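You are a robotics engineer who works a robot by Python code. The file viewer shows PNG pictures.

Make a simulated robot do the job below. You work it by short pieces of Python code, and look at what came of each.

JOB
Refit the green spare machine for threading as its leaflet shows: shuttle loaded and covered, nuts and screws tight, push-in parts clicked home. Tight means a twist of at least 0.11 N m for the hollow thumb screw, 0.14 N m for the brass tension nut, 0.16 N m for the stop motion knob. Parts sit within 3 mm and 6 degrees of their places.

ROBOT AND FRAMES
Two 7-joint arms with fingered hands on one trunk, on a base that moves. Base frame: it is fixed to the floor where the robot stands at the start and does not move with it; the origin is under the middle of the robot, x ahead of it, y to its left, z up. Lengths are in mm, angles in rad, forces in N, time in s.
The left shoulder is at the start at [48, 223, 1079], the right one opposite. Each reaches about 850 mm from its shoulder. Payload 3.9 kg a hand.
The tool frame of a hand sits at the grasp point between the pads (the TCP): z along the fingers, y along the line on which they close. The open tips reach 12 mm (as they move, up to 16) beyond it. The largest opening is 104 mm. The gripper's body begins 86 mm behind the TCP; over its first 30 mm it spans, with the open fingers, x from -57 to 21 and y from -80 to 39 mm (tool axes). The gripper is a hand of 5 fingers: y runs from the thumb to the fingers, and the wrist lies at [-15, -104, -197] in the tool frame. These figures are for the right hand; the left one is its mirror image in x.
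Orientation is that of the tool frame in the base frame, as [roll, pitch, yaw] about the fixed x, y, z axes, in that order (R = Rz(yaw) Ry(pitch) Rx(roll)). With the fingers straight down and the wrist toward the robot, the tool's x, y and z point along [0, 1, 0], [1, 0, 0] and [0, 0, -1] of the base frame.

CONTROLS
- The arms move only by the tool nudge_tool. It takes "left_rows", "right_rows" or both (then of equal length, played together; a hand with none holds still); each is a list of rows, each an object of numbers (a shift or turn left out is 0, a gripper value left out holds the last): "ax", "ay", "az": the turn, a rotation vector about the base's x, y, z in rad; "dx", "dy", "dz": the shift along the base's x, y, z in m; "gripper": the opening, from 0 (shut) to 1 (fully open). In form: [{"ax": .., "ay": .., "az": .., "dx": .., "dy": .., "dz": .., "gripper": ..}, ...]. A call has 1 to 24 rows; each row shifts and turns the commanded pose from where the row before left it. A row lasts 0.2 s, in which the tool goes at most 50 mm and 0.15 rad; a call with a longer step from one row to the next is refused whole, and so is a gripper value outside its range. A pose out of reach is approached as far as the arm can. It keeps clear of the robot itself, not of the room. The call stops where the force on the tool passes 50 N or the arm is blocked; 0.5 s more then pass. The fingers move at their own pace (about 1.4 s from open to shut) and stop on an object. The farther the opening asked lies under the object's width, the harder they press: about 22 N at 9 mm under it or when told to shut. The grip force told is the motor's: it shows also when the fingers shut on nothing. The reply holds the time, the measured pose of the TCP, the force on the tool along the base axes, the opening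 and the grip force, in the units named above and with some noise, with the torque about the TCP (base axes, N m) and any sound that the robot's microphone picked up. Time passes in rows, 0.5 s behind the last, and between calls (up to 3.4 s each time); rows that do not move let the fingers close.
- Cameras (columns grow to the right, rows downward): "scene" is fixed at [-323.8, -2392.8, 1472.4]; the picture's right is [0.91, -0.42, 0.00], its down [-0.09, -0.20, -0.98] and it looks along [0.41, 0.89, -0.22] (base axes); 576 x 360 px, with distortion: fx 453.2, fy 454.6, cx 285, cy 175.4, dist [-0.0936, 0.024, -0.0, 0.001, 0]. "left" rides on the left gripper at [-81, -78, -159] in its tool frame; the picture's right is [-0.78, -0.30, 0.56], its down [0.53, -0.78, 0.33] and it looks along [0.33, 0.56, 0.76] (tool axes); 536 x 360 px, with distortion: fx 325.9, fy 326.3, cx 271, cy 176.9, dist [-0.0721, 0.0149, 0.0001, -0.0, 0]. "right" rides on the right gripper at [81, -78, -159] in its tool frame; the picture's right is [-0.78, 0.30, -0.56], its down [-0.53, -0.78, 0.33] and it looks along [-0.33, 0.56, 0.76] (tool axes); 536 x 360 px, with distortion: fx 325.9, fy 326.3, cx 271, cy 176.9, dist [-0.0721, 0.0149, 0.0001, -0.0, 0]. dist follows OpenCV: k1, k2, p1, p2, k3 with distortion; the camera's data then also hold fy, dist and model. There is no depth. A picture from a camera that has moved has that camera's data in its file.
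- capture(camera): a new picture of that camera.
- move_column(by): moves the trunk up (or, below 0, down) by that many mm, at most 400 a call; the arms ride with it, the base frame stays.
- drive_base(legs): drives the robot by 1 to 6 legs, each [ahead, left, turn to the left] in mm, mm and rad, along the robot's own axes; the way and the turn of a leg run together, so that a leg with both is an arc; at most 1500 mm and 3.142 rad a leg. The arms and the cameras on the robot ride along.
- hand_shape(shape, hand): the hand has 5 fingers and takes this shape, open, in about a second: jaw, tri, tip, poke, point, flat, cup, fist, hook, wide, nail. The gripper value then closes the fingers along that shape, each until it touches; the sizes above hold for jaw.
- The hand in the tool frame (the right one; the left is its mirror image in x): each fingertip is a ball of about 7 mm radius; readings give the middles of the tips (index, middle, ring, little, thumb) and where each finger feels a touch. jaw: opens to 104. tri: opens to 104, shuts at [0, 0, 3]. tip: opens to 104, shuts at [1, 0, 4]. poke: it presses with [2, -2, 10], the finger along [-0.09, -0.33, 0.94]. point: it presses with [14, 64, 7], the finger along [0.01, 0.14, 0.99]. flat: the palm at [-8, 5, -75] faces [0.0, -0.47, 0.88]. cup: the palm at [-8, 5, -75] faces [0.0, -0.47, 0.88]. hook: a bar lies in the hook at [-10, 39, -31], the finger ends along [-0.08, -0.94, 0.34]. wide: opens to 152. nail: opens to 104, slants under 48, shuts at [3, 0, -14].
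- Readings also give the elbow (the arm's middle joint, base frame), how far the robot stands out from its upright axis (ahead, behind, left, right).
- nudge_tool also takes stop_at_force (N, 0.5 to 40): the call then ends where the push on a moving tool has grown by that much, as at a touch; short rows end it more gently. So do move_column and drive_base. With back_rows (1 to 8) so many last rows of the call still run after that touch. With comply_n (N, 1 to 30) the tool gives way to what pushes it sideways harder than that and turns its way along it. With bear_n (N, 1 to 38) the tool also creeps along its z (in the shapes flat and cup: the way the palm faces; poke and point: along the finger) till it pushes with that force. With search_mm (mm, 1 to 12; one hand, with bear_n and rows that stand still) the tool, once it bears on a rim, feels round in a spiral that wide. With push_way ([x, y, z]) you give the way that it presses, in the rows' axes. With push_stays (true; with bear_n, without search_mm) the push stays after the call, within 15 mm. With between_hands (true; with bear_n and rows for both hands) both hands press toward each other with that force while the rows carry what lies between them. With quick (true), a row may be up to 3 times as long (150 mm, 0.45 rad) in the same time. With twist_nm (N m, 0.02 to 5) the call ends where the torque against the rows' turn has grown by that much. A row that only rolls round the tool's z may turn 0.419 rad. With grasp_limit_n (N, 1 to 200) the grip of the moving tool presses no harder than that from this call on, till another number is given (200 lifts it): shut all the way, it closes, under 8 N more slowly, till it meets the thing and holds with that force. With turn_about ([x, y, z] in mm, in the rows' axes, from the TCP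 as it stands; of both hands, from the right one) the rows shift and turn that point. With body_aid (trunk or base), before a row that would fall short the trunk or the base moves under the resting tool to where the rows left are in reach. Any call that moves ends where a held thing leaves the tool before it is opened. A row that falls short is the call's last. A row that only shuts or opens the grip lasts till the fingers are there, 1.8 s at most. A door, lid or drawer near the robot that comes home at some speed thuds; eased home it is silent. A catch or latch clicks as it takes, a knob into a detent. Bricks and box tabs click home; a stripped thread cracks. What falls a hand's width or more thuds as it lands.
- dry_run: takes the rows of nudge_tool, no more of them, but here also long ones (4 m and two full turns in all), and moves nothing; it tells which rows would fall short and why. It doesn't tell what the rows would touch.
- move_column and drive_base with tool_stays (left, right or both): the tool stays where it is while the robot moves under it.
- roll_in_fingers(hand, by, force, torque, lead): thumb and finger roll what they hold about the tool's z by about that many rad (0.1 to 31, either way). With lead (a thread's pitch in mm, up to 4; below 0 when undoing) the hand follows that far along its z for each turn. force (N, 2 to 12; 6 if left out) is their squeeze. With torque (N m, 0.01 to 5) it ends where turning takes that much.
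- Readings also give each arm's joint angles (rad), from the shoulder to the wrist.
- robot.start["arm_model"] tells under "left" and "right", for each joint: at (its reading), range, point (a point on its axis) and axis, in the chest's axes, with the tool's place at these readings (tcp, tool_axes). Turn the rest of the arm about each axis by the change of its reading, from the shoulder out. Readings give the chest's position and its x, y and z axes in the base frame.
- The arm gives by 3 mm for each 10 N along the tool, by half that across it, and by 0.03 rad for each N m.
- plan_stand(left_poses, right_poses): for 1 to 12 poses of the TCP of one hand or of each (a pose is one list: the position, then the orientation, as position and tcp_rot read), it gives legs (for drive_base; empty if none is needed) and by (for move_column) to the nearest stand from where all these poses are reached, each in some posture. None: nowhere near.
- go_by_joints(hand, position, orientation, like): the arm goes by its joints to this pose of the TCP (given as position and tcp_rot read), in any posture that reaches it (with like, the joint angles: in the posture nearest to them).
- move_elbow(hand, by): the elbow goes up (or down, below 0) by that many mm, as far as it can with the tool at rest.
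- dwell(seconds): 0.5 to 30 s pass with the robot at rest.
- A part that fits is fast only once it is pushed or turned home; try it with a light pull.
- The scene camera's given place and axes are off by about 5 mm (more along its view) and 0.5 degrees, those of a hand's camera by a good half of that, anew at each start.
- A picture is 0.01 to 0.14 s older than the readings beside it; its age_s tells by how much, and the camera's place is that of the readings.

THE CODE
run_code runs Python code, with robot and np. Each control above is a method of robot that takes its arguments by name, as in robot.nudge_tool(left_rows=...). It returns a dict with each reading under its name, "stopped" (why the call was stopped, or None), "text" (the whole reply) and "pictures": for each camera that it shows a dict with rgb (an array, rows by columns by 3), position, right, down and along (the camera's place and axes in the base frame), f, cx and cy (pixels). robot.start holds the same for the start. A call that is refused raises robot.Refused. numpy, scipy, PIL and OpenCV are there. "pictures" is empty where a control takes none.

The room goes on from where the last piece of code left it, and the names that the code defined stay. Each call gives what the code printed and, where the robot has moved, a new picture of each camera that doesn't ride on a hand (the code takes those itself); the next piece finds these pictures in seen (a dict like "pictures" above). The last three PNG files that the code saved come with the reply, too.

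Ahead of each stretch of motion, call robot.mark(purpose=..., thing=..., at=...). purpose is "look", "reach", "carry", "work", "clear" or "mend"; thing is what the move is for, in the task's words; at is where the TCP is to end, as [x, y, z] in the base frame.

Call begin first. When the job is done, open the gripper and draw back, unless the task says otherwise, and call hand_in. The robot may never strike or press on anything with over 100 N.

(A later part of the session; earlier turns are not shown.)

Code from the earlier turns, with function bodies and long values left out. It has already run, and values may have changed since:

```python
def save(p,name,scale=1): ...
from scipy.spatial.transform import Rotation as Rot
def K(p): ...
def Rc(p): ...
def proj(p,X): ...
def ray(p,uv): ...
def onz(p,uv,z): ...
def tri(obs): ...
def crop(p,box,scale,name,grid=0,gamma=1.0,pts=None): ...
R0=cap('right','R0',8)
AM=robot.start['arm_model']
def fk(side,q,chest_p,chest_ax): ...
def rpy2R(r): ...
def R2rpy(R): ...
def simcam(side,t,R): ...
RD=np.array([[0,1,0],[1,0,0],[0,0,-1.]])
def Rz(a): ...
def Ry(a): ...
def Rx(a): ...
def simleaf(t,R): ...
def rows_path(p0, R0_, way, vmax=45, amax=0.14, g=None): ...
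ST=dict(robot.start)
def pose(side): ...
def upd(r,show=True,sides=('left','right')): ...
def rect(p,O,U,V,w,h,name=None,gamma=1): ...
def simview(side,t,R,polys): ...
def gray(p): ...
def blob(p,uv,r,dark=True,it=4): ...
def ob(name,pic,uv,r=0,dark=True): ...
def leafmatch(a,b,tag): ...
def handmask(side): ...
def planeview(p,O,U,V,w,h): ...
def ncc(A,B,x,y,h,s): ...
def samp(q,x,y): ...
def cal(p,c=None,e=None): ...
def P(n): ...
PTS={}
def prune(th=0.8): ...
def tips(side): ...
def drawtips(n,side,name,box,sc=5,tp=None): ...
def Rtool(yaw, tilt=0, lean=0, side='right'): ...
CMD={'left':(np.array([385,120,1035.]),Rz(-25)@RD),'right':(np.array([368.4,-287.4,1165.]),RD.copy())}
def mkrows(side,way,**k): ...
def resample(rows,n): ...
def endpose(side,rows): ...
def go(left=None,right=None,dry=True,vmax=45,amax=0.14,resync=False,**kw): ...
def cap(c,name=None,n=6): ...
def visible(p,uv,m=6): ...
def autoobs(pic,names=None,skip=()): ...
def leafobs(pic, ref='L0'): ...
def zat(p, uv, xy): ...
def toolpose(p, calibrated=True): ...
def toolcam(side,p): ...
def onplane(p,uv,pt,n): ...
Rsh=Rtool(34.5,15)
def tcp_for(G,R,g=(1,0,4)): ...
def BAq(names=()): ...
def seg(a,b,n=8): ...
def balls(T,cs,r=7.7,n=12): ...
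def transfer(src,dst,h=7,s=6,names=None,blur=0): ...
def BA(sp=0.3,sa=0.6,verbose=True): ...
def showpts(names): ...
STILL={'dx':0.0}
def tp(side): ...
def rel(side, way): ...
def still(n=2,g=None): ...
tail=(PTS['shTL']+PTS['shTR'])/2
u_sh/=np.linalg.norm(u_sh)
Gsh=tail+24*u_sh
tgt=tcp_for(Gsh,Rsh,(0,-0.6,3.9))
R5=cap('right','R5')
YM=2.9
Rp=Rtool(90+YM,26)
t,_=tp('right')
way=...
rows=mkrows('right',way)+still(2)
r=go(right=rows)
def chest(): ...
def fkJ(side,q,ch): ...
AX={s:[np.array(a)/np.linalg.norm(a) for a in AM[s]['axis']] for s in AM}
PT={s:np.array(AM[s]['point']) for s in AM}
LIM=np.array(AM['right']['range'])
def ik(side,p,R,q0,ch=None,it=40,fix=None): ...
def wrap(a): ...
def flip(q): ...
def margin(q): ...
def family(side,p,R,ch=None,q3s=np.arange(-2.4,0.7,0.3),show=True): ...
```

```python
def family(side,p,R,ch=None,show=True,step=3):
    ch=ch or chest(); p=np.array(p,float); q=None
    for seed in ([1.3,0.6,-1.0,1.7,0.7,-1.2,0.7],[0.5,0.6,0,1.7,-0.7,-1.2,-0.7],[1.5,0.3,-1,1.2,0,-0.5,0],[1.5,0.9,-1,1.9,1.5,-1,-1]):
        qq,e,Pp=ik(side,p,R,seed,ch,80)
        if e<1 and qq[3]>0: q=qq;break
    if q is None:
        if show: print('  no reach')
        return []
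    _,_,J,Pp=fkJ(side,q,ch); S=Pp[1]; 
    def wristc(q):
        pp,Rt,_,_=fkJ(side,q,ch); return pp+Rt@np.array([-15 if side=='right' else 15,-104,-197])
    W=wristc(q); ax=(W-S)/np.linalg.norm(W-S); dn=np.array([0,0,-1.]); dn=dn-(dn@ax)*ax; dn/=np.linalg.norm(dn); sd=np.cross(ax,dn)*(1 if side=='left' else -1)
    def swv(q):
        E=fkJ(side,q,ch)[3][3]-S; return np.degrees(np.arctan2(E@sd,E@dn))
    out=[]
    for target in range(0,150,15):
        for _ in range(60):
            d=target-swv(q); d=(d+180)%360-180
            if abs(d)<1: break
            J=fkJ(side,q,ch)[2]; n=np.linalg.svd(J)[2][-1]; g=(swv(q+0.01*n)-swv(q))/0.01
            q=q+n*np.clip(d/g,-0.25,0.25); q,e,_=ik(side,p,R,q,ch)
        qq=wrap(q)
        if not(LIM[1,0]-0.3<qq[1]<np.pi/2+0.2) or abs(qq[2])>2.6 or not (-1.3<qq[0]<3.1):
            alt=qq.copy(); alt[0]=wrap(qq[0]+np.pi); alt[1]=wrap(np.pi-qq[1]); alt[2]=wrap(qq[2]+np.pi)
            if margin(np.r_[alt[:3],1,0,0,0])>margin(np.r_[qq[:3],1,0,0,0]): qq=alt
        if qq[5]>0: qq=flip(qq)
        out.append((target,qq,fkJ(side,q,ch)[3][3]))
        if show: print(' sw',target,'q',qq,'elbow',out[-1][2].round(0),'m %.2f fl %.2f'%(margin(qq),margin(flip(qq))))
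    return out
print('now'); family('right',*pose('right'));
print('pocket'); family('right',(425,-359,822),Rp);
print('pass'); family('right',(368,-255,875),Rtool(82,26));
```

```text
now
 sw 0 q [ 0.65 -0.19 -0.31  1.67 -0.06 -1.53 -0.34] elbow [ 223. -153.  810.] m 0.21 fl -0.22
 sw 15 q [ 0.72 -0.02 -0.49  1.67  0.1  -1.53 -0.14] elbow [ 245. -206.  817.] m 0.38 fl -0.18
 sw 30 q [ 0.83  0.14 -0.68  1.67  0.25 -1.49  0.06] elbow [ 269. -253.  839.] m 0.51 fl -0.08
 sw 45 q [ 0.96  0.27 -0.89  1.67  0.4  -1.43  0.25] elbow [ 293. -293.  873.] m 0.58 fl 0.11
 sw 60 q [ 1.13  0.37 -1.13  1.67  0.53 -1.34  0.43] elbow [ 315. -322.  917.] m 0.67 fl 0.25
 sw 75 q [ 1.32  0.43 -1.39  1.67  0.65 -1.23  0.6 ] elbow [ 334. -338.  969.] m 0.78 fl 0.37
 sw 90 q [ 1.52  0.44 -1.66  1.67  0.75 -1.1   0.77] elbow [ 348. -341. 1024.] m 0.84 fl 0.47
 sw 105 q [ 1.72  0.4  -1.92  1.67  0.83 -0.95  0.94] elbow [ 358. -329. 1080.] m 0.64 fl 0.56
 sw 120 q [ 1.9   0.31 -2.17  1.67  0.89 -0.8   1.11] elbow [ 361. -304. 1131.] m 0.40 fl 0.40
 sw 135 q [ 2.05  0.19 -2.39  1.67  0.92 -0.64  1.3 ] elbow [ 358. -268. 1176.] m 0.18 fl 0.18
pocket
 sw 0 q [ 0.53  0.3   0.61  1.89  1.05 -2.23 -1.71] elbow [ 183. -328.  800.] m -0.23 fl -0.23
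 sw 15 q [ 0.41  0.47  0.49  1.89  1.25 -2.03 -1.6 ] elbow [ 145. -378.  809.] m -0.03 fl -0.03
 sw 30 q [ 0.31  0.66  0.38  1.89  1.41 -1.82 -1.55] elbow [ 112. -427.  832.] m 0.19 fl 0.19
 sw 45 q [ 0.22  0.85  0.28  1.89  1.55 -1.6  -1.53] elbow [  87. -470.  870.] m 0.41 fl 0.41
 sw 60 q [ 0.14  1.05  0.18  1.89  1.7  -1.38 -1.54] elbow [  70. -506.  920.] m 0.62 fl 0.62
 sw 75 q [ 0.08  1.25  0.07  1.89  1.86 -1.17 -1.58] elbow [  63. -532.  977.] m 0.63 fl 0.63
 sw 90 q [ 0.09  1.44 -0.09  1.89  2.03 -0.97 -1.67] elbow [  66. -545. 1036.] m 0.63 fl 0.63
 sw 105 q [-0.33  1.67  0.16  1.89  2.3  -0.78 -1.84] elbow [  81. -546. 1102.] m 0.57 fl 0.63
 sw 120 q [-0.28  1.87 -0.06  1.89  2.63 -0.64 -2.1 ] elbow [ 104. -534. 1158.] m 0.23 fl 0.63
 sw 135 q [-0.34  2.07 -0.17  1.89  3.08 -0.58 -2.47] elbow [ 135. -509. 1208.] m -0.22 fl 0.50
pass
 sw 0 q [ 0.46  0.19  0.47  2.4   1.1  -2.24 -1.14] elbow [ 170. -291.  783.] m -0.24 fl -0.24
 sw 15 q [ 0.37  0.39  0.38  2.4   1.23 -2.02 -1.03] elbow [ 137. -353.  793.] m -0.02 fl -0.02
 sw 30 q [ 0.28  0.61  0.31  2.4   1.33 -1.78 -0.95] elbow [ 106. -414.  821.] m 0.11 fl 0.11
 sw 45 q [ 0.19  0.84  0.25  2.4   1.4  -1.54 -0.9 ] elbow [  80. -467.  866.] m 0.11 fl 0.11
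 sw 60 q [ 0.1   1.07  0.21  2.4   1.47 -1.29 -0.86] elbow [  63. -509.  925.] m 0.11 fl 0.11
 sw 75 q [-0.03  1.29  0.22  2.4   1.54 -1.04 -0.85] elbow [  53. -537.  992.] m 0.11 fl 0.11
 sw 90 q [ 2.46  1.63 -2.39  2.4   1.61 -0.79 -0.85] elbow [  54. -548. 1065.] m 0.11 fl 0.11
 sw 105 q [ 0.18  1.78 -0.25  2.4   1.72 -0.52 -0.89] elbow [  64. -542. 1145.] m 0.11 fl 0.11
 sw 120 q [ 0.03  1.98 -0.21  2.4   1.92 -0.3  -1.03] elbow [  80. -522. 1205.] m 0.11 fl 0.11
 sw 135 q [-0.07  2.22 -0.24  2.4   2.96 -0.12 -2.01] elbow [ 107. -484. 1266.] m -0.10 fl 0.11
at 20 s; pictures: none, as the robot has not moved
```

```python
def capsule(a,b,r,n=None):
    a=np.array(a,float);b=np.array(b,float); n=n or max(2,int(np.linalg.norm(b-a)/(0.6*r))+1)
    return [np.r_[x,r] for x in np.linspace(a,b,n)]
def handspheres(side,w=14,shape='tip'):
    h=w/2+7.5; S=[]
    if shape=='tip':
        S+=capsule((0,h,4),(3,h+14,-12),7.7)+capsule((3,h+14,-12),(6,max(h+22,33),-32),9)+capsule((6,max(h+22,33),-32),(10,28,-72),11)
        S+=capsule((0,-h,3),(0,-h-15,-10),8)+capsule((0,-h-15,-10),(2,min(-h-20,-36),-45),11)+capsule((2,min(-h-20,-36),-45),(2,-55,-100),19)
    elif shape=='nail':
        S+=capsule((2,h,-14),(3,h+18,-20),7.7)+capsule((3,h+18,-20),(6,h+30,-38),9)+capsule((6,h+30,-38),(10,28,-72),11)
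        S+=capsule((2,-h,-14),(2,-h-21,-20),8.5)+capsule((2,-h-21,-20),(2,-47,-52),11)+capsule((2,-47,-52),(2,-55,-100),19)
    if shape in('tip','nail'):
        for x,dz in((-10,0),(-28,-5),(-46,-12)):
            S+=capsule((x,-4,-50+dz),(x,6,-29+dz),9)+capsule((x,6,-29+dz),(x,28,-32+dz),9.5)+capsule((x,28,-32+dz),(x,27,-72+dz),11)
    else:
        for x,dz in((6,0),(-11,0),(-28,-4),(-44,-18)):
            S+=capsule((x,h,4+dz),(x,max(h+18,33),-30+dz),9)+capsule((x,max(h+18,33),-30+dz),(x*1.1,28,-72),11)
        S+=capsule((0,-h,3),(0,-h-12,-12),8)+capsule((0,-h-12,-12),(2,min(-h-15,-36),-45),11)+capsule((2,min(-h-15,-36),-45),(2,-55,-100),19)
    for x in(3,-18,-39): S+=capsule((x,20,-84),(x*0.6-6,-55,-135),19)
    S+=capsule((-15,-60,-140),(-15,-104,-197),38)
    S+=capsule((0,-85,-170),(80,-88,-178),10)+[np.r_[86,-86,-171,27]]
    S=np.array(S)
    if side=='left': S[:,0]*=-1
    return S
MO=np.array([462.9,-293.5,0]); 
def M(a,b,z): return MO+Rz(YM)@np.array([a,b,0.])+[0,0,z]
def toM(X): return (np.atleast_2d(X)-MO)@Rz(YM)
BOX={'head':((-30,-27,893),(30,30,1009)),'arm':((-21,-300,935),(21,0,988)),'pillar':((-30,-300,812),(30,-235,985)),'bed':((-85,-320,790),(85,57,813)),'wood':((-107,-342,765),(107,78,797)),'stud':((-4,-75,985),(4,-67,1023)),'shaft':((-9,-350,945),(9,-295,963))}
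CYL={'bar1':(567.7,90.9,6,950),'bar2':(565,160,6,975),'pin':(573.3,24.4,3,837),'spool':(390,-126,21,812),'tscrew':(513,42,11,795),'oil':(516.5,-18,7,793),'felt':(519.6,-76.8,16,782),'nut':(577.3,-118.2,10,784),'disc1':(453.8,-70.7,14,782),'disc2':(451,-10.8,14,782),'bobbin':(359,-83,5,797),'spring':(386,-68,7,792),'knob':(385,-10,22,790),'cover':(505,130,20,795),'washer':(450,70,15,782),'bee':(445,150,9,790)}
def clear(S,skip=()):
    d={}; L=toM(S[:,:3])
    for n,(a,b) in BOX.items():
        if n in skip: continue
        q=np.maximum(np.array(a)-L,L-np.array(b)); d[n]=float((np.linalg.norm(np.maximum(q,0),axis=1)+np.minimum(q.max(1),0)-S[:,3]).min())
    for n,(x,y,r,z) in CYL.items():
        if n in skip: continue
        q=np.c_[np.hypot(S[:,0]-x,S[:,1]-y)-r,S[:,2]-z]; d[n]=float((np.linalg.norm(np.maximum(q,0),axis=1)+np.minimum(q.max(1),0)-S[:,3]).min())
    if 'table' not in skip:
        q=np.c_[255-S[:,0],S[:,2]-771]; d['table']=float((np.linalg.norm(np.maximum(q,0),axis=1)+np.minimum(q.max(1),0)-S[:,3]).min())
    nl=np.array([-0.88,-0.04,0.48]); m=(S[:,1]>-200-S[:,3])&(S[:,1]<250)&(S[:,2]<1040+S[:,3])
    if m.any(): d['leaflet']=float(((S[m,:3]-[723,-178,763])@nl-S[m,3]).min())
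    return d
def world(side,p,R,w=14,shape='tip',elbow=None):
    S=handspheres(side,w,shape); W=np.c_[S[:,:3]@R.T+p,S[:,3]]
    if elbow is not None:
        wr=np.array(p)+R@np.array([-15 if side=='right' else 15,-104,-197]); W=np.vstack([W,capsule(wr,elbow,52)])
    return W
def worst(d,n=4): return [(k,round(v)) for k,v in sorted(d.items(),key=lambda x:x[1])[:n]]
def pairdist(A,B): return float((np.linalg.norm(A[:,None,:3]-B[None,:,:3],axis=2)-A[:,None,3]-B[None,:,3]).min())
LW=world('left',*pose('left'),104,'jaw',ST['left_elbow'])
print('pocket',worst(clear(world('right',np.array([423,-359,822]),Rp),('bed',))))
def jointpath(side,qa,qb,other,n=12):
    for s in np.linspace(0,1,n):
        p,R,J,Pp=fkJ(side,qa+(qb-qa)*s,chest()); W=world(side,p,R,elbow=Pp[3]); print(round(s,2),p.round(0),worst(clear(W),2),'other',round(pairdist(W,other)))
qa,e,_=ik('right',np.array([520,-110,930.]),Rtool(34.5,15),ST['right_joint angles']); print(qa,e)
qb=[x for x in family('right',(420,-330,1075),Rtool(60,26),show=False) if x[0]==75][0][1]; print(qb)
jointpath('right',qa,qb,LW)
```

```text
pocket [('head', -2), ('arm', 12), ('wood', 14), ('table', 40)]
[ 1.71  0.72 -1.43  1.99 -2.09  1.33 -2.52] 0.01426164962846873
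[ 2.65  1.46 -1.93  2.08  1.84 -1.26 -0.51]
0.0 [ 520. -110.  930.] [('head', 65), ('arm', 92)] other 119
0.09 [473. -64. 950.] [('head', 82), ('stud', 107)] other 130
0.18 [ 435.  -25. 1005.] [('head', 100), ('stud', 121)] other 94
0.27 [ 421.   -3. 1089.] [('head', 117), ('stud', 135)] other 65
0.36 [ 436.  -12. 1181.] [('head', 134), ('stud', 148)] other 111
0.45 [ 474.  -55. 1261.] [('head', 151), ('stud', 161)] other 172
0.55 [ 520. -128. 1306.] [('head', 168), ('stud', 174)] other 239
0.64 [ 558. -213. 1306.] [('stud', 151), ('head', 168)] other 296
0.73 [ 571. -289. 1264.] [('stud', 125), ('head', 137)] other 336
0.82 [ 552. -336. 1195.] [('head', 139), ('stud', 141)] other 355
0.91 [ 500. -347. 1124.] [('stud', 95), ('head', 106)] other 364
1.0 [ 420. -330. 1075.] [('head', 55), ('stud', 63)] other 353
at 20 s; pictures: none, as the robot has not moved
```

```python
def track(side,q,p0,R0_,p1,R1,n=6,ch=None):
    rv=Rot.from_matrix(R1@R0_.T).as_rotvec()
    for s in np.linspace(0,1,n+1)[1:]:
        q,e,Pp=ik(side,np.array(p0)+(np.array(p1)-np.array(p0))*s,Rot.from_rotvec(rv*s).as_matrix()@R0_,q,ch)
    return q,e,Pp
res=[]
p0,Rc0=pose('right')
As=[((480,-130,900),Rtool(34.5,15)),((470,-150,920),Rtool(45,35,10)),((480,-150,950),Rtool(45,45,10)),((470,-170,930),Rtool(55,50,0)),((500,-150,1000),Rtool(45,45,20))]
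Bs=[((370,-330,900),Rtool(80,45)),((380,-300,1000),Rtool(70,50)),((380,-340,950),Rtool(85,50)),((360,-300,920),Rtool(70,40)),((400,-330,1060),Rtool(70,55))]
FB={j:family('right',B[0],B[1],show=False) for j,B in enumerate(Bs)}
for i,A in enumerate(As):
    qa,e,_=track('right',np.array(ST['right_joint angles']),p0,Rc0,A[0],A[1]); print(i,qa,round(margin(qa),2))
    for j,B in enumerate(Bs):
        for sw,qb,el in FB[j]:
            if sw not in(60,75,90,105) or margin(qb)<0.05: continue
            ps=[];c=999;o=999
            for s in np.linspace(0,1,14):
                p,R,J,Pp=fkJ('right',qa+(qb-qa)*s,chest()); W=world('right',p,R,elbow=Pp[3]); ps.append(p); c=min(c,min(clear(W).values())); o=min(o,pairdist(W,LW))
            ps=np.array(ps); d=ps[-1]-ps[0]; tt=np.clip((ps-ps[0])@d/(d@d),0,1); dev=np.linalg.norm(ps-ps[0]-tt[:,None]*d,axis=1).max()
            res.append((round(np.linalg.norm(np.diff(ps,axis=0),axis=1).sum()),round(dev),round(c),round(o),i,j,sw,qb))
for x in sorted([x for x in res if x[2]>10],key=lambda x:x[0])[:15]: print(x)
```

```text
0 [ 1.65  0.83 -1.46  2.17 -2.17  1.32 -2.44] 0.35
1 [ 1.68  0.98 -1.57  2.41 -2.53  1.21 -2.58] 0.11
2 [ 1.76  0.91 -1.61  2.42 -2.6   1.33 -2.62] 0.09
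3 [ 1.76  0.95 -1.69  2.46 -2.63  1.34 -2.73] 0.06
4 [ 1.8   1.03 -1.52  2.39 -2.53  1.08 -2.74] 0.13
(682, 186, 47, 168, 4, 4, 105, array([ 0.89,  2.13, -0.54,  2.44,  1.81, -0.37, -0.9 ]))
(706, 204, 47, 157, 0, 4, 105, array([ 0.89,  2.13, -0.54,  2.44,  1.81, -0.37, -0.9 ]))
(711, 201, 47, 179, 1, 4, 105, array([ 0.89,  2.13, -0.54,  2.44,  1.81, -0.37, -0.9 ]))
(741, 212, 48, 154, 4, 4, 90, array([ 1.18,  1.94, -0.69,  2.44,  1.67, -0.61, -0.81]))
(759, 212, 47, 165, 2, 4, 105, array([ 0.89,  2.13, -0.54,  2.44,  1.81, -0.37, -0.9 ]))
(764, 234, 48, 137, 0, 4, 90, array([ 1.18,  1.94, -0.69,  2.44,  1.67, -0.61, -0.81]))
(767, 226, 48, 157, 1, 4, 90, array([ 1.18,  1.94, -0.69,  2.44,  1.67, -0.61, -0.81]))
(773, 220, 47, 179, 3, 4, 105, array([ 0.89,  2.13, -0.54,  2.44,  1.81, -0.37, -0.9 ]))
(810, 233, 48, 142, 2, 4, 90, array([ 1.18,  1.94, -0.69,  2.44,  1.67, -0.61, -0.81]))
(816, 248, 48, 133, 4, 4, 75, array([ 1.87,  1.8 , -1.23,  2.44,  1.58, -0.87, -0.79]))
(823, 240, 48, 150, 3, 4, 90, array([ 1.18,  1.94, -0.69,  2.44,  1.67, -0.61, -0.81]))
(835, 269, 48, 118, 0, 4, 75, array([ 1.87,  1.8 , -1.23,  2.44,  1.58, -0.87, -0.79]))
(837, 257, 48, 133, 1, 4, 75, array([ 1.87,  1.8 , -1.23,  2.44,  1.58, -0.87, -0.79]))
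(876, 263, 48, 116, 2, 4, 75, array([ 1.87,  1.8 , -1.23,  2.44,  1.58, -0.87, -0.79]))
(886, 265, 48, 123, 3, 4, 75, array([ 1.87,  1.8 , -1.23,  2.44,  1.58, -0.87, -0.79]))
at 20 s; pictures: none, as the robot has not moved
```

```python
def chz(dz,dx=0,dy=0): c=chest(); return (c[0]+[dx,dy,dz],c[1])
def best(side,p,R,ch=None):
    f=family(side,p,R,ch,show=False); f=[x for x in f if 30<=x[0]<=105]
    if not f: return 'no reach'
    x=max(f,key=lambda x:margin(x[1])-abs(x[0]-65)/300); return (x[0],round(margin(x[1]),2),x[1].round(2).tolist())
tasks=[('left','bobbin pick',(359,-83,795),Rtool(-60,0,0,'left')),('left','bobbin place',(406,-360,820),Rtool(-87,58,0,'left')),('right','bobbin place',(406,-360,820),Rtool(93,58)),
('right','plate pick',(372,140,785),RD),('left','plate pick',(372,140,785),RD),('left','plate put',(389,-361,822),RD),('right','plate put',(389,-361,822),RD),('right','pocket',(425,-359,822),Rp),
('left','bar pick',(565,160,965),Rtool(-20)),('left','bar over',(474,-294,1200),Rtool(-40)),('right','bar over',(474,-294,1200),Rtool(10)),('right','bar pick',(565,160,965),Rtool(30)),
('left','head',(474,-294,1030),Rtool(-45)),('right','head',(474,-294,1030),Rtool(20)),('right','pin',(573,24,830),Rtool(20)),('left','pinhole',(474,-500,1050),Rtool(-50)),('right','bee',(445,150,785),Rtool(30))]
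for s,n,p,R in tasks: print(s,n,'| 0:',best(s,p,R),'| 130:',best(s,p,R,chz(130)))
```

```text
left bobbin pick | 0: (60, 0.43, [1.1, 0.3, -1.29, 2.08, 0.75, -1.35, 0.55]) | 130: (60, 0.64, [0.92, 0.34, -1.45, 1.87, 0.54, -1.05, 0.49])
left bobbin place | 0: (60, -0.15, [1.11, -0.55, -1.6, 1.18, -0.05, -1.14, 0.05]) | 130: (60, -0.19, [0.9, -0.59, -1.8, 0.83, -0.28, -0.87, 0.3])
right bobbin place | 0: (60, 0.43, [-0.38, 0.8, 0.57, 2.08, 1.79, -0.99, -2.13]) | 130: (60, 0.48, [-0.32, 0.66, 0.33, 1.8, 1.8, -0.93, -2.52])
right plate pick | 0: (90, 0.27, [1.55, -0.13, -1.77, 1.81, 0.79, -1.7, 1.97]) | 130: (60, 0.33, [0.99, -0.07, -1.66, 1.6, 0.22, -1.65, 1.68])
left plate pick | 0: (60, 0.05, [0.78, 0.75, -1.03, 2.46, 0.37, -1.78, 1.23]) | 130: (60, 0.32, [0.54, 0.76, -1.16, 2.2, 0.05, -1.42, 1.26])
left plate put | 0: (60, -0.54, [1.34, -0.94, -1.38, 0.48, 0.4, -1.49, 1.41]) | 130: no reach
right plate put | 0: (60, 0.19, [-0.07, 1.0, 0.3, 2.32, 0.87, -1.41, 0.48]) | 130: (60, 0.38, [-0.2, 0.81, 0.11, 2.13, 0.59, -1.1, 0.37])
right pocket | 0: (60, 0.62, [0.14, 1.05, 0.18, 1.89, 1.7, -1.38, -1.54]) | 130: (75, 0.81, [0.08, 1.06, -0.14, 1.71, 1.73, -1.05, -1.81])
left bar pick | 0: (90, 0.75, [1.88, 0.8, -1.54, 1.76, 1.33, -1.18, 0.68]) | 130: (75, 0.73, [1.32, 0.77, -1.2, 1.79, 0.95, -1.19, 0.64])
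left bar over | 0: no reach | 130: (75, -0.11, [1.94, -0.51, -1.1, 0.79, 1.1, -1.43, 0.58])
right bar over | 0: (75, 0.35, [2.42, 0.99, -1.49, 1.6, 1.7, -1.65, 0.49]) | 130: (75, 0.5, [1.99, 1.18, -1.28, 1.94, 1.51, -1.51, 0.6])
right bar pick | 0: (75, 0.33, [1.69, -0.08, -1.27, 1.2, 1.02, -1.36, 0.72]) | 130: (75, 0.35, [1.48, -0.05, -1.41, 1.23, 0.86, -1.18, 0.79])
left head | 0: (75, -0.06, [1.84, -0.46, -1.17, 0.89, 1.11, -1.36, 0.54]) | 130: (75, 0.01, [1.6, -0.39, -1.37, 1.04, 0.98, -1.21, 0.66])
right head | 0: (75, 0.55, [1.79, 1.23, -1.18, 1.96, 1.54, -1.4, 0.4]) | 130: (60, 0.44, [0.78, 1.06, -0.35, 2.07, 1.15, -1.45, 0.31])
right pin | 0: (75, 0.71, [1.43, 0.31, -1.36, 1.56, 0.81, -1.27, 0.91]) | 130: (75, 0.67, [1.24, 0.27, -1.47, 1.4, 0.62, -1.04, 0.95])
left pinhole | 0: no reach | 130: no reach
right bee | 0: (75, 0.45, [1.36, 0.05, -1.53, 1.69, 0.65, -1.34, 1.15]) | 130: (60, 0.43, [1.01, 0.03, -1.49, 1.48, 0.34, -1.17, 1.01])
at 20 s; pictures: none, as the robot has not moved
```

```python
ch=chz(130); res=[]
LW2=LW+[0,0,130,0]
As=[((566,-34,930),Rtool(34.5,15)),((500,-110,930),Rtool(34.5,15)),((470,-150,920),Rtool(45,30,10))]
Bs=[((370,-330,900),Rtool(80,35)),((370,-300,1000),Rtool(70,35)),((360,-340,950),Rtool(85,30)),((380,-330,1060),Rtool(70,30)),((380,-200,920),Rtool(70,26)),((360,-250,900),Rtool(75,30))]
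FB={j:family('right',B[0],B[1],ch,show=False) for j,B in enumerate(Bs)}
for i,A in enumerate(As):
    qa,e,_=track('right',np.array(ST['right_joint angles']),p0+[0,0,130],Rc0,A[0],A[1],ch=ch); print(i,qa,round(margin(qa),2))
    for j,B in enumerate(Bs):
        for sw,qb,el in FB[j]:
            if sw not in(60,75,90,105) or margin(qb)<0.05: continue
            ps=[];c=999;o=999
            for s in np.linspace(0,1,14):
                p,R,J,Pp=fkJ('right',qa+(qb-qa)*s,ch); W=world('right',p,R,elbow=Pp[3]); ps.append(p); c=min(c,min(clear(W).values())); o=min(o,pairdist(W,LW2))
            ps=np.array(ps); d=ps[-1]-ps[0]; tt=np.clip((ps-ps[0])@d/(d@d),0,1); dev=np.linalg.norm(ps-ps[0]-tt[:,None]*d,axis=1).max()
            res.append((round(np.linalg.norm(np.diff(ps,axis=0),axis=1).sum()),round(dev),round(c),round(o),i,j,sw,qb))
for x in sorted([x for x in res if x[2]>10],key=lambda x:x[0])[:15]: print(x)
```

```text
0 [ 1.5   0.44 -1.57  1.69 -2.38  1.16 -2.43] 0.48
1 [ 1.47  0.74 -1.58  2.04 -2.43  1.19 -2.37] 0.43
2 [ 1.38  0.97 -1.71  2.27 -2.91  1.01 -2.43] -0.05
(598, 208, 25, 126, 1, 4, 105, array([ 1.83,  1.29, -2.18,  2.44,  0.58, -0.62,  0.23]))
(618, 211, 31, 158, 2, 4, 105, array([ 1.83,  1.29, -2.18,  2.44,  0.58, -0.62,  0.23]))
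(636, 201, 28, 190, 2, 5, 105, array([ 0.8 ,  1.53, -1.24,  2.41,  0.73, -0.46, -0.26]))
(720, 239, 22, 93, 1, 4, 90, array([ 0.91,  1.31, -1.18,  2.44,  0.76, -0.78, -0.09]))
(722, 238, 34, 126, 2, 4, 90, array([ 0.91,  1.31, -1.18,  2.44,  0.76, -0.78, -0.09]))
(731, 177, 49, 193, 2, 3, 105, array([ 0.78,  1.93, -0.71,  2.35,  1.9 , -0.55, -0.96]))
(768, 202, 52, 147, 1, 3, 105, array([ 0.78,  1.93, -0.71,  2.35,  1.9 , -0.55, -0.96]))
(791, 193, 49, 74, 0, 3, 105, array([ 0.78,  1.93, -0.71,  2.35,  1.9 , -0.55, -0.96]))
(797, 214, 51, 166, 2, 3, 90, array([ 1.49,  1.79, -1.27,  2.35,  1.74, -0.8 , -0.86]))
(829, 243, 56, 119, 1, 3, 90, array([ 1.49,  1.79, -1.27,  2.35,  1.74, -0.8 , -0.86]))
(833, 271, 32, 103, 2, 4, 75, array([ 0.35,  1.15, -0.53,  2.44,  0.84, -0.97, -0.32]))
(836, 269, 23, 63, 1, 4, 75, array([ 0.35,  1.15, -0.53,  2.44,  0.84, -0.97, -0.32]))
(850, 242, 55, 67, 0, 3, 90, array([ 1.49,  1.79, -1.27,  2.35,  1.74, -0.8 , -0.86]))
(915, 241, 43, 134, 2, 3, 75, array([-0.61,  1.31,  0.98,  2.35,  1.63, -1.05, -0.83]))
(936, 306, 26, 81, 2, 4, 60, array([ 0.17,  0.94, -0.27,  2.44,  0.86, -1.15, -0.51]))
at 20 s; pictures: none, as the robot has not moved
```

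```python
ch=chest(); res=[]
As=[((540,-130,1050),Rtool(34.5,25,15)),((520,-150,1050),Rtool(40,35,15)),((560,-130,1050),Rtool(35,30,30)),((520,-150,1050),Rtool(34.5,15))]
Bs=[((400,-380,1075),Rtool(70,45)),((420,-380,1080),Rtool(65,35,10)),((430,-360,1090),Rtool(60,40,15)),((400,-400,1075),Rtool(80,35))]
FB={j:family('right',B[0],B[1],ch,show=False) for j,B in enumerate(Bs)}
for i,A in enumerate(As):
    qa,e,_=track('right',np.array(ST['right_joint angles']),p0,Rc0,A[0],A[1],ch=ch); print(i,qa,round(margin(qa),2))
    for j,B in enumerate(Bs):
        for sw,qb,el in FB[j]:
            if sw not in(60,75,90,105) or margin(qb)<0.05: continue
            ps=[];c=999;o=999
            for s in np.linspace(0,1,14):
                p,R,J,Pp=fkJ('right',qa+(qb-qa)*s,ch); W=world('right',p,R,elbow=Pp[3]); ps.append(p); c=min(c,min(clear(W).values())); o=min(o,pairdist(W,LW))
            ps=np.array(ps); d=ps[-1]-ps[0]; tt=np.clip((ps-ps[0])@d/(d@d),0,1); dev=np.linalg.norm(ps-ps[0]-tt[:,None]*d,axis=1).max()
            res.append((round(np.linalg.norm(np.diff(ps,axis=0),axis=1).sum()),round(dev),round(c),round(o),i,j,sw,qb))
for x in sorted([x for x in res if x[2]>10],key=lambda x:x[0])[:12]: print(x)
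```

```text
0 [ 1.87  0.81 -1.34  2.05 -2.12  1.27 -2.65] 0.35
1 [ 1.9   0.91 -1.39  2.19 -2.18  1.24 -2.76] 0.24
2 [ 1.78  0.93 -1.38  2.13 -2.38  0.96 -2.64] 0.36
3 [ 1.91  0.77 -1.3   1.89 -1.81  1.47 -2.71] 0.29
(729, 164, 64, 162, 2, 0, 105, array([ 0.84,  2.17, -0.5 ,  2.19,  2.4 , -0.6 , -1.4 ]))
(733, 150, 64, 159, 2, 2, 105, array([ 0.71,  2.1 , -0.41,  2.1 ,  2.62, -0.56, -1.45]))
(760, 185, 64, 145, 2, 2, 90, array([ 0.93,  1.9 , -0.46,  2.1 ,  2.26, -0.71, -1.15]))
(774, 200, 66, 147, 2, 0, 90, array([ 1.08,  1.98, -0.58,  2.19,  2.11, -0.78, -1.16]))
(780, 164, 55, 163, 2, 1, 105, array([ 0.68,  2.09, -0.4 ,  2.01,  2.63, -0.73, -1.47]))
(804, 197, 66, 145, 0, 0, 105, array([ 0.84,  2.17, -0.5 ,  2.19,  2.4 , -0.6 , -1.4 ]))
(807, 191, 66, 156, 1, 0, 105, array([ 0.84,  2.17, -0.5 ,  2.19,  2.4 , -0.6 , -1.4 ]))
(810, 194, 58, 150, 2, 1, 90, array([ 0.88,  1.9 , -0.43,  2.01,  2.34, -0.86, -1.23]))
(816, 188, 64, 142, 0, 2, 105, array([ 0.71,  2.1 , -0.41,  2.1 ,  2.62, -0.56, -1.45]))
(818, 187, 64, 153, 1, 2, 105, array([ 0.71,  2.1 , -0.41,  2.1 ,  2.62, -0.56, -1.45]))
(820, 230, 64, 132, 2, 2, 75, array([ 1.49,  1.73, -0.86,  2.1 ,  2.02, -0.91, -0.98]))
(824, 229, 66, 152, 3, 0, 105, array([ 0.84,  2.17, -0.5 ,  2.19,  2.4 , -0.6 , -1.4 ]))
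at 20 s; pictures: none, as the robot has not moved
```

```python
robot.mark(purpose='carry',thing='shuttle',at=[425,-359,825])
t,_=tp('right')
way=rel('right',[(t+[0,0,16],Rsh,None,8),(t+[0,-5,70],Rsh,None,27),((560,-130,1050),Rtool(35,30,30))])
r=go(right=way)
if r:
    R6=cap('right','R6',3); print(r['right_touch'])
    crop(R6,(190,170,340,320),5,'b.png',grid=10,gamma=0.6)
    qb=[x for x in FB[0] if x[0]==90][0][1]
    try:
        r=upd(robot.go_by_joints(hand='right',position=[400,-380,1075],orientation=R2rpy(Rtool(70,45)).tolist(),like=[0.96,2.07,-0.54,2.19,2.25,-0.69,-1.28]))
        CMD['right']=(np.array([400,-380,1075.]),Rtool(70,45))
        print(r['right_joint angles'],r['right_elbow'],r['right_touch'])
        R7=cap('right','R7'); crop(R7,(0,0,536,360),2.5,'a.png',grid=20,gamma=0.7)
    except robot.Refused as e: print('REF',e)
```

```text
t 23.5 stopped: None
  right [560.4, -130.0, 1048.2] [2.619, 0.519, 2.183] F [1.8, -0.1, -1.0] T [0.02, 0.05, -0.02] w 9.7 gf 3.5
   tips [1.1, 10.5, 4.7] [-0.1, -13.6, 2.7] elbow [257.8, -472.0, 1095.1] q [1.756, 0.927, -1.351, 2.135, -2.386, 0.979, -2.651] err [ 0.09 -0.12  0.55]
   > right_touch: [[1.1, 5.4, 3.5], -, -, -, [0.7, -7.3, 3.4]]
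[[1.1, 5.4, 3.5], None, None, None, [0.7, -7.3, 3.4]]
REF it found no way there; nothing moved
at 24 s; pictures: scene, b.png
```

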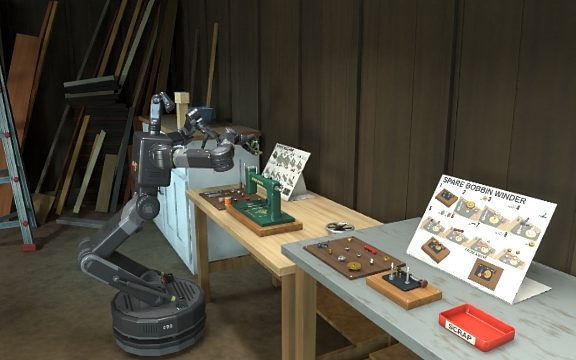

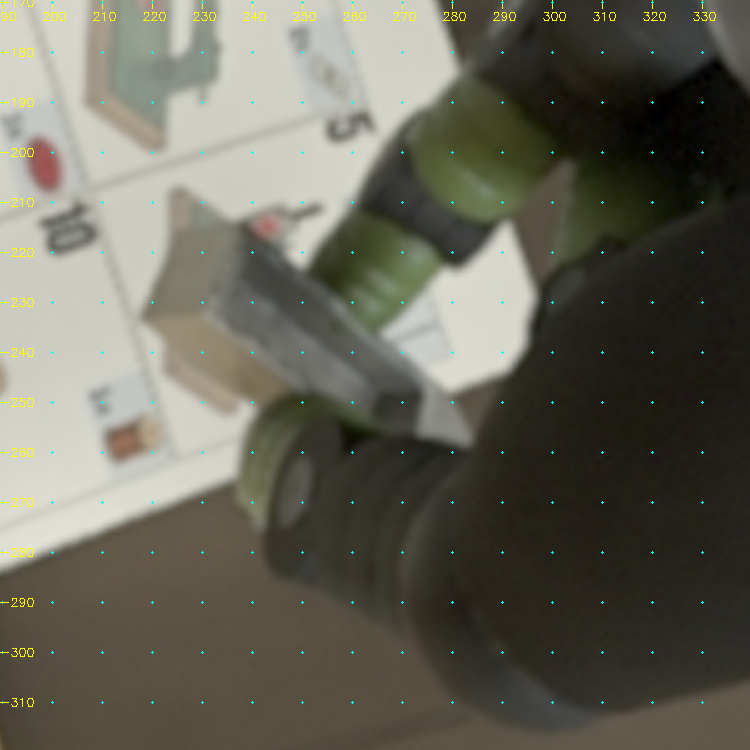

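```python
qa=np.array(ST['right_joint angles']); res=[]
Bs=[((400,-380,1075),Rtool(70,45)),((430,-360,1090),Rtool(60,40,15)),((450,-330,1100),Rtool(55,40,25)),((480,-300,1110),Rtool(45,35,30)),((500,-250,1100),Rtool(40,35,35)),((440,-340,1110),Rtool(60,45,25))]
for j,B in enumerate(Bs):
    for sw,qb,el in family('right',B[0],B[1],show=False):
        if sw not in(75,90,105) or margin(qb)<0.1: continue
        ps=[];c=999
        for s in np.linspace(0,1,14):
            p,R,J,Pp=fkJ('right',qa+(qb-qa)*s,ch); W=world('right',p,R,elbow=Pp[3]); ps.append(p); c=min(c,min(clear(W).values()))
        ps=np.array(ps); d=ps[-1]-ps[0]; tt=np.clip((ps-ps[0])@d/(d@d),0,1); dev=np.linalg.norm(ps-ps[0]-tt[:,None]*d,axis=1).max()
        res.append((round(dev),round(np.linalg.norm(np.diff(ps,axis=0),axis=1).sum()),round(c),round(ps[:,2].min()),j,sw,qb))
res.sort(key=lambda x:x[0])
for x in res: print(x)
done=False
for x in [x for x in res if x[2]>45][:8]:
    B=Bs[x[4]]
    try:
        r=upd(robot.go_by_joints(hand='right',position=list(map(float,B[0])),orientation=R2rpy(B[1]).tolist(),like=x[6].tolist()))
        CMD['right']=(np.array(B[0],float),B[1]); print('went',x)
        print(r['right_joint angles'],r['right_elbow'],r['right_touch'])
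        R7=cap('right','R7'); crop(R7,(0,0,536,360),2.5,'a.png',grid=20,gamma=0.7); break
    except robot.Refused as e: print('REF',x[4],x[5],e)
```

```text
(110, 495, 56, 1024, 4, 105, array([ 0.07,  1.97,  0.27,  2.22,  1.22, -0.24,  0.19]))
(141, 646, 72, 1018, 3, 105, array([ 0.39,  2.01, -0.06,  2.13,  2.28, -0.29, -0.89]))
(147, 718, 66, 1015, 2, 105, array([ 0.62,  2.05, -0.33,  2.11,  2.74, -0.44, -1.53]))
(151, 734, 63, 1017, 1, 105, array([ 0.7 ,  2.1 , -0.4 ,  2.1 ,  2.61, -0.55, -1.44]))
(161, 668, 79, 1027, 3, 90, array([ 0.38,  1.8 ,  0.1 ,  2.13,  1.89, -0.5 , -0.59]))
(166, 732, 64, 1020, 0, 105, array([ 0.84,  2.16, -0.5 ,  2.19,  2.38, -0.6 , -1.38]))
(169, 747, 76, 1024, 5, 90, array([ 0.94,  1.88, -0.5 ,  2.08,  2.5 , -0.61, -1.45]))
(174, 727, 66, 1025, 2, 90, array([ 0.83,  1.85, -0.38,  2.11,  2.29, -0.57, -1.14]))
(185, 761, 63, 1027, 1, 90, array([ 0.92,  1.9 , -0.45,  2.1 ,  2.25, -0.71, -1.14]))
(199, 774, 65, 1030, 0, 90, array([ 1.06,  1.98, -0.57,  2.19,  2.11, -0.78, -1.16]))
(200, 621, 73, 1032, 4, 90, array([ 2.85,  1.37, -2.4 ,  2.22,  1.31, -0.47, -0.02]))
(215, 794, 76, 1034, 5, 75, array([ 1.65,  1.71, -1.05,  2.08,  2.18, -0.79, -1.19]))
(219, 782, 66, 1035, 2, 75, array([ 1.59,  1.67, -0.99,  2.11,  2.01, -0.77, -0.93]))
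(227, 750, 79, 1038, 3, 75, array([ 1.75,  1.53, -1.13,  2.13,  1.69, -0.75, -0.5 ]))
(230, 823, 63, 1037, 1, 75, array([ 1.48,  1.72, -0.86,  2.1 ,  2.01, -0.91, -0.97]))
(230, 702, 69, 1038, 4, 75, array([ 1.51,  1.4 , -0.94,  2.22,  1.3 , -0.71, -0.13]))
(245, 846, 65, 1039, 0, 75, array([ 1.56,  1.8 , -0.9 ,  2.19,  1.92, -1.  , -1.02]))
REF 4 105 it found no way there; nothing moved
REF 3 105 it found no way there; nothing moved
REF 2 105 it found no way there; nothing moved
REF 1 105 it found no way there; nothing moved
REF 3 90 it found no way there; nothing moved
REF 0 105 it found no way there; nothing moved
REF 5 90 it found no way there; nothing moved
REF 2 90 it found no way there; nothing moved
at 24 s; pictures: scene
```

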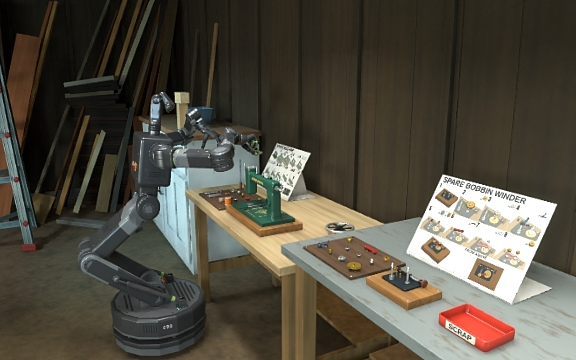

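```python
def tryjoint(Bs,sws=(75,90,105),minc=45,n=12):
    qa=np.array(ST['right_joint angles']); res=[]
    for j,B in enumerate(Bs):
        for sw,qb,el in family('right',B[0],B[1],show=False):
            if sw not in sws or margin(qb)<0.1: continue
            ps=[];c=999
            for s in np.linspace(0,1,20):
                p,R,J,Pp=fkJ('right',qa+(qb-qa)*s,chest()); W=world('right',p,R,elbow=Pp[3]); ps.append(p); c=min(c,min(clear(W).values()))
            ps=np.array(ps); d=ps[-1]-ps[0]; tt=np.clip((ps-ps[0])@d/(d@d),0,1); dev=np.linalg.norm(ps-ps[0]-tt[:,None]*d,axis=1).max()
            res.append((round(dev),round(np.linalg.norm(np.diff(ps,axis=0),axis=1).sum()),round(c),round(ps[:,2].min()),j,sw,qb))
    res.sort(key=lambda x:x[0])
    for x in [x for x in res if x[2]>minc][:n]:
        B=Bs[x[4]]
        try:
            r=upd(robot.go_by_joints(hand='right',position=list(map(float,B[0])),orientation=R2rpy(B[1]).tolist(),like=x[6].tolist()))
            CMD['right']=(np.array(B[0],float),B[1]); print('went',x)
            print(r['right_joint angles'],r['right_elbow'],r['right_touch']); return r
        except robot.Refused as e: print('REF',x,e)
r=tryjoint([((500,-250,1170),Rtool(45,35,35)),((540,-180,1120),Rtool(35,30,40)),((460,-320,1180),Rtool(55,40,35)),((560,-150,1080),Rtool(35,30,35))])
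if r: R7=cap('right','R7'); crop(R7,(0,0,536,360),2.5,'a.png',grid=20,gamma=0.7)
```

```text
REF (136, 651, 73, 1022, 0, 105, array([ 0.14,  2.06,  0.32,  2.05,  2.25, -0.3 , -0.73])) it found no way there; nothing moved
REF (137, 772, 91, 1028, 2, 90, array([ 0.56,  1.9 , -0.04,  1.93,  2.72, -0.64, -1.43])) it found no way there; nothing moved
REF (154, 796, 104, 1036, 2, 75, array([ 0.48,  1.69,  0.2 ,  1.93,  2.36, -0.77, -1.14])) it found no way there; nothing moved
REF (199, 527, 66, 1033, 1, 105, array([ 2.67,  1.07, -2.28,  2.15,  0.77, -0.43,  0.77])) it found no way there; nothing moved
REF (213, 607, 70, 1038, 1, 90, array([ 2.21,  1.17, -1.72,  2.15,  0.94, -0.61,  0.45])) it found no way there; nothing moved
REF (217, 734, 107, 1042, 0, 75, array([ 2.19,  1.35, -1.47,  2.05,  1.68, -0.73, -0.37])) it found no way there; nothing moved
REF (217, 566, 60, 1033, 3, 105, array([ 2.4 ,  0.97, -2.07,  2.12,  0.7 , -0.6 ,  0.81])) it found no way there; nothing moved
REF (229, 694, 75, 1042, 1, 75, array([ 1.66,  1.13, -1.08,  2.15,  0.99, -0.81,  0.24])) it found no way there; nothing moved
REF (231, 640, 64, 1038, 3, 90, array([ 2.  ,  1.03, -1.58,  2.12,  0.81, -0.76,  0.53])) it found no way there; nothing moved
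REF (252, 722, 70, 1041, 3, 75, array([ 1.6 ,  0.98, -1.1 ,  2.12,  0.84, -0.93,  0.31])) it found no way there; nothing moved
at 24 s; pictures: scene
```

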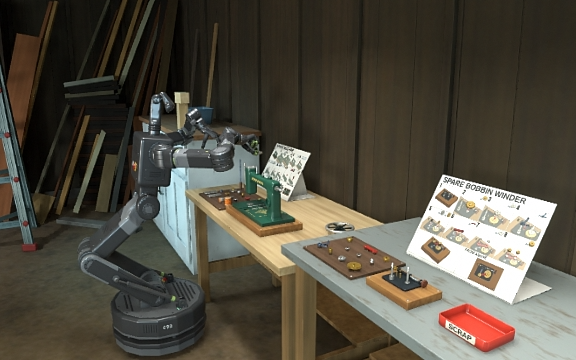

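```python
qa=np.array(ST['right_joint angles']); ch=chest()
B=((400,-380,1085),Rtool(75,35))
qb=[x for x in family('right',B[0],B[1],show=False) if x[0]==75][0][1]; print(qa,qb)
def flipway(n):
    way=[]; pa=CMD['right'][0]; wr=np.array([-15,-104,-197.]); Ra=CMD['right'][1]
    for s in np.linspace(0,1,n+1)[1:]:
        q=qa+(qb-qa)*s
        # q6 crosses early and stays small, so the tool swings little
        q[5]=np.interp(s,[0,0.2,0.35,0.75,1],[qa[5],0.1,-0.35,-0.45,qb[5]])
        p,R,J,Pp=fkJ('right',q,ch); way.append((p,R,q,Pp[3]))
    way[-1]=(np.array(B[0],float),B[1],qb,way[-1][3])
    return way
W_=flipway(20)
for p,R,q,el in W_:
    Wd=world('right',p,R,elbow=el); print(p.round(0),q.round(2),worst(clear(Wd),1),round(pairdist(Wd,LW)))
rows=rows_path(*CMD['right'],[(w[0],w[1]) for w in W_]+[((375,-380,950),Rtool(88,28)),((395,-362,855),Rp)],vmax=1000,amax=3)
print([round(float(np.linalg.norm([r['ax'],r['ay'],r['az']])),2) for r in rows],[round(1000*float(np.linalg.norm([r['dx'],r['dy'],r['dz']]))) for r in rows])
print(robot.dry_run(right_rows=rows)['text'])
```

```text
[ 1.76  0.93 -1.35  2.13 -2.39  0.98 -2.65] [ 1.1   1.73 -0.43  2.01  2.12 -1.18 -1.1 ]
[ 529.  -89. 1055.] [ 1.72  0.97 -1.31  2.13 -2.16  0.76 -2.57] [('head', 108)] 155
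[ 499.  -60. 1085.] [ 1.69  1.01 -1.26  2.12 -1.94  0.54 -2.5 ] [('head', 109)] 132
[ 474.  -49. 1135.] [ 1.66  1.05 -1.21  2.12 -1.71  0.32 -2.42] [('head', 111)] 130
[ 461.  -59. 1197.] [ 1.63  1.09 -1.17  2.11 -1.49  0.1  -2.34] [('head', 113)] 163
[ 461.  -89. 1246.] [ 1.59  1.13 -1.12  2.1  -1.26 -0.05 -2.26] [('head', 116)] 208
[ 469. -133. 1290.] [ 1.56  1.17 -1.08  2.1  -1.04 -0.2  -2.19] [('head', 120)] 250
[ 485. -190. 1323.] [ 1.53  1.21 -1.03  2.09 -0.81 -0.35 -2.11] [('head', 124)] 308
[ 500. -228. 1327.] [ 1.5   1.25 -0.98  2.09 -0.59 -0.36 -2.03] [('head', 130)] 345
[ 514. -266. 1325.] [ 1.46  1.29 -0.94  2.08 -0.36 -0.38 -1.95] [('stud', 136)] 359
[ 526. -301. 1319.] [ 1.43  1.33 -0.89  2.07 -0.14 -0.39 -1.88] [('stud', 141)] 372
[ 536. -333. 1308.] [ 1.4   1.37 -0.85  2.07  0.09 -0.4  -1.8 ] [('stud', 148)] 384
[ 542. -360. 1293.] [ 1.36  1.41 -0.8   2.06  0.32 -0.41 -1.72] [('stud', 157)] 396
[ 545. -382. 1277.] [ 1.33  1.45 -0.75  2.06  0.54 -0.42 -1.64] [('arm', 161)] 407
[ 545. -398. 1259.] [ 1.3   1.49 -0.71  2.05  0.77 -0.44 -1.57] [('arm', 146)] 417
[ 541. -407. 1241.] [ 1.27  1.53 -0.66  2.04  0.99 -0.45 -1.49] [('arm', 139)] 426
[ 534. -425. 1201.] [ 1.23  1.57 -0.62  2.04  1.22 -0.6  -1.41] [('stud', 136)] 435
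[ 516. -429. 1161.] [ 1.2   1.61 -0.57  2.03  1.44 -0.74 -1.33] [('stud', 118)] 442
[ 486. -421. 1125.] [ 1.17  1.65 -0.53  2.03  1.67 -0.89 -1.26] [('stud', 93)] 435
[ 447. -403. 1099.] [ 1.14  1.69 -0.48  2.02  1.89 -1.03 -1.18] [('stud', 69)] 416
[ 400. -380. 1085.] [ 1.1   1.73 -0.43  2.01  2.12 -1.18 -1.1 ] [('stud', 74)] 395
[0.36, 0.37, 0.37, 0.38, 0.34, 0.34, 0.34, 0.28, 0.28, 0.28, 0.28, 0.28, 0.28, 0.27, 0.27, 0.31, 0.3, 0.29, 0.29, 0.28, 0.26, 0.09] [52, 51, 57, 64, 57, 63, 67, 41, 40, 38, 35, 32, 28, 24, 20, 45, 44, 46, 50, 55, 137, 99]
every row is in reach
right fingertips at the last pose, as now bent (base frame): [[395.0, -352.0, 852.0], [378.0, -366.0, 908.0], [390.0, -367.0, 923.0], [398.0, -368.0, 934.0], [396.0, -376.0, 854.0]]
at 24 s; pictures: scene
```

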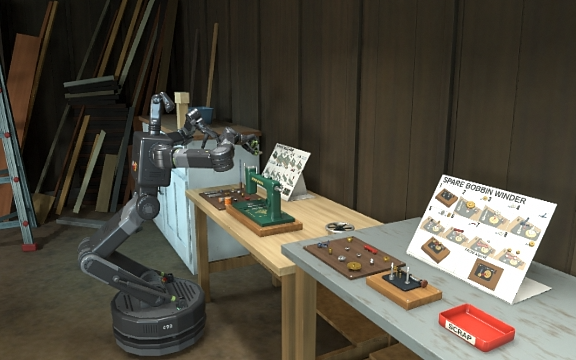

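```python
r=go(right=rows[:20]+still(2),quick=True)
if r:
    R7=cap('right','R7'); crop(R7,(0,0,536,360),2.5,'a.png',grid=20,gamma=0.7); print(tp('right')[0])
```

```text
t 29.1 stopped: None
  right [398.4, -379.5, 1086.3] [-3.136, 0.607, 2.882] F [-0.2, -0.4, -0.3] T [-0.01, 0.02, -0.03] w 7.9 gf 3.5
   tips [0.9, 10.4, 5.0] [1.4, -12.8, 2.7] elbow [181.4, -498.9, 973.7] q [0.922, 1.002, 0.316, 2.023, -1.492, 1.939, 2.288] err [-1.6  0.5  1.3]
   > left_mean force: [0.19, 0.22, 0.14]
   > right_mean force: [-0.09, 0.2, -0.43]
   > right_touch: [[0.6, 5.4, 4.6], -, -, -, [1.4, -6.5, 4.3]]
[ 399.01 -382.55 1085.68]
at 29 s; pictures: scene, a.png
```

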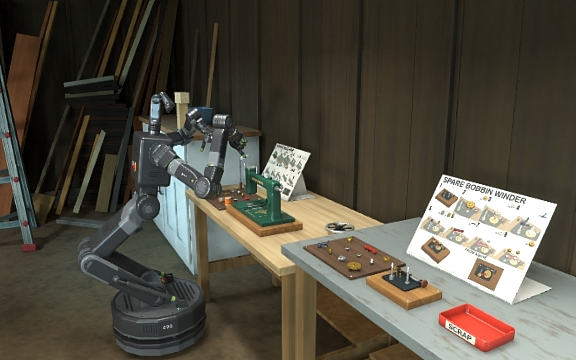

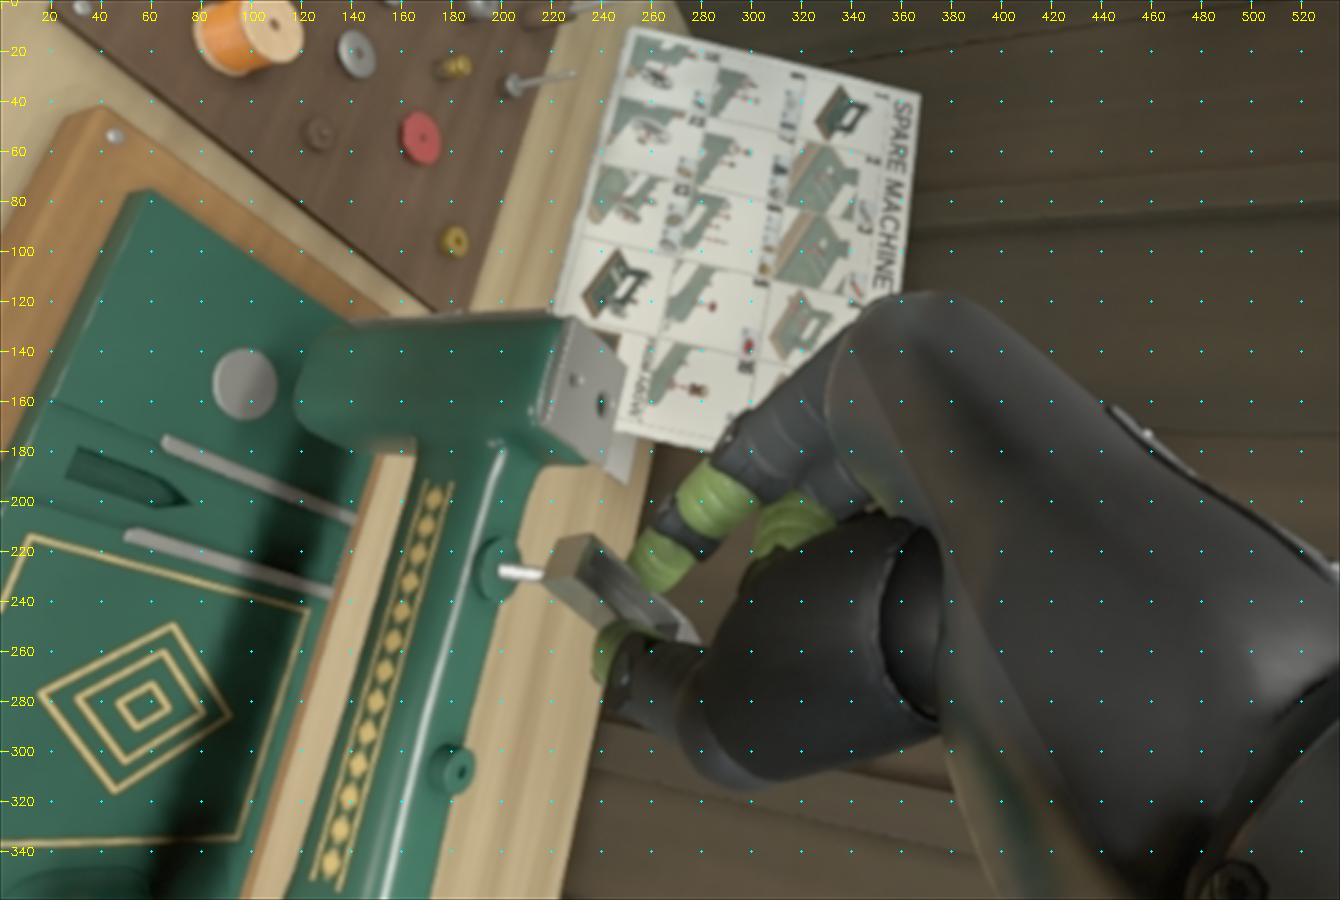

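```python
autoobs('R7',names=['nut','felt','disc1','spool','rivNR']); leafobs('R7')
crop(R7,(0,130,140,330),7,'a.png',grid=10,gamma=0.7)
crop(R0,(150,220,280,320),9,'b.png',grid=10,gamma=0.7)
crop(R7,(160,115,260,325),6,'c.png',grid=10,gamma=0.7)
```

```text
R7 {'nut': [0.2, 1.6], 'felt': [-0.0, 1.8], 'disc1': [0.4, 1.8], 'spool': [0.4, 2.2]}
leaf 36
at 29 s; pictures: a.png, b.png, c.png
```

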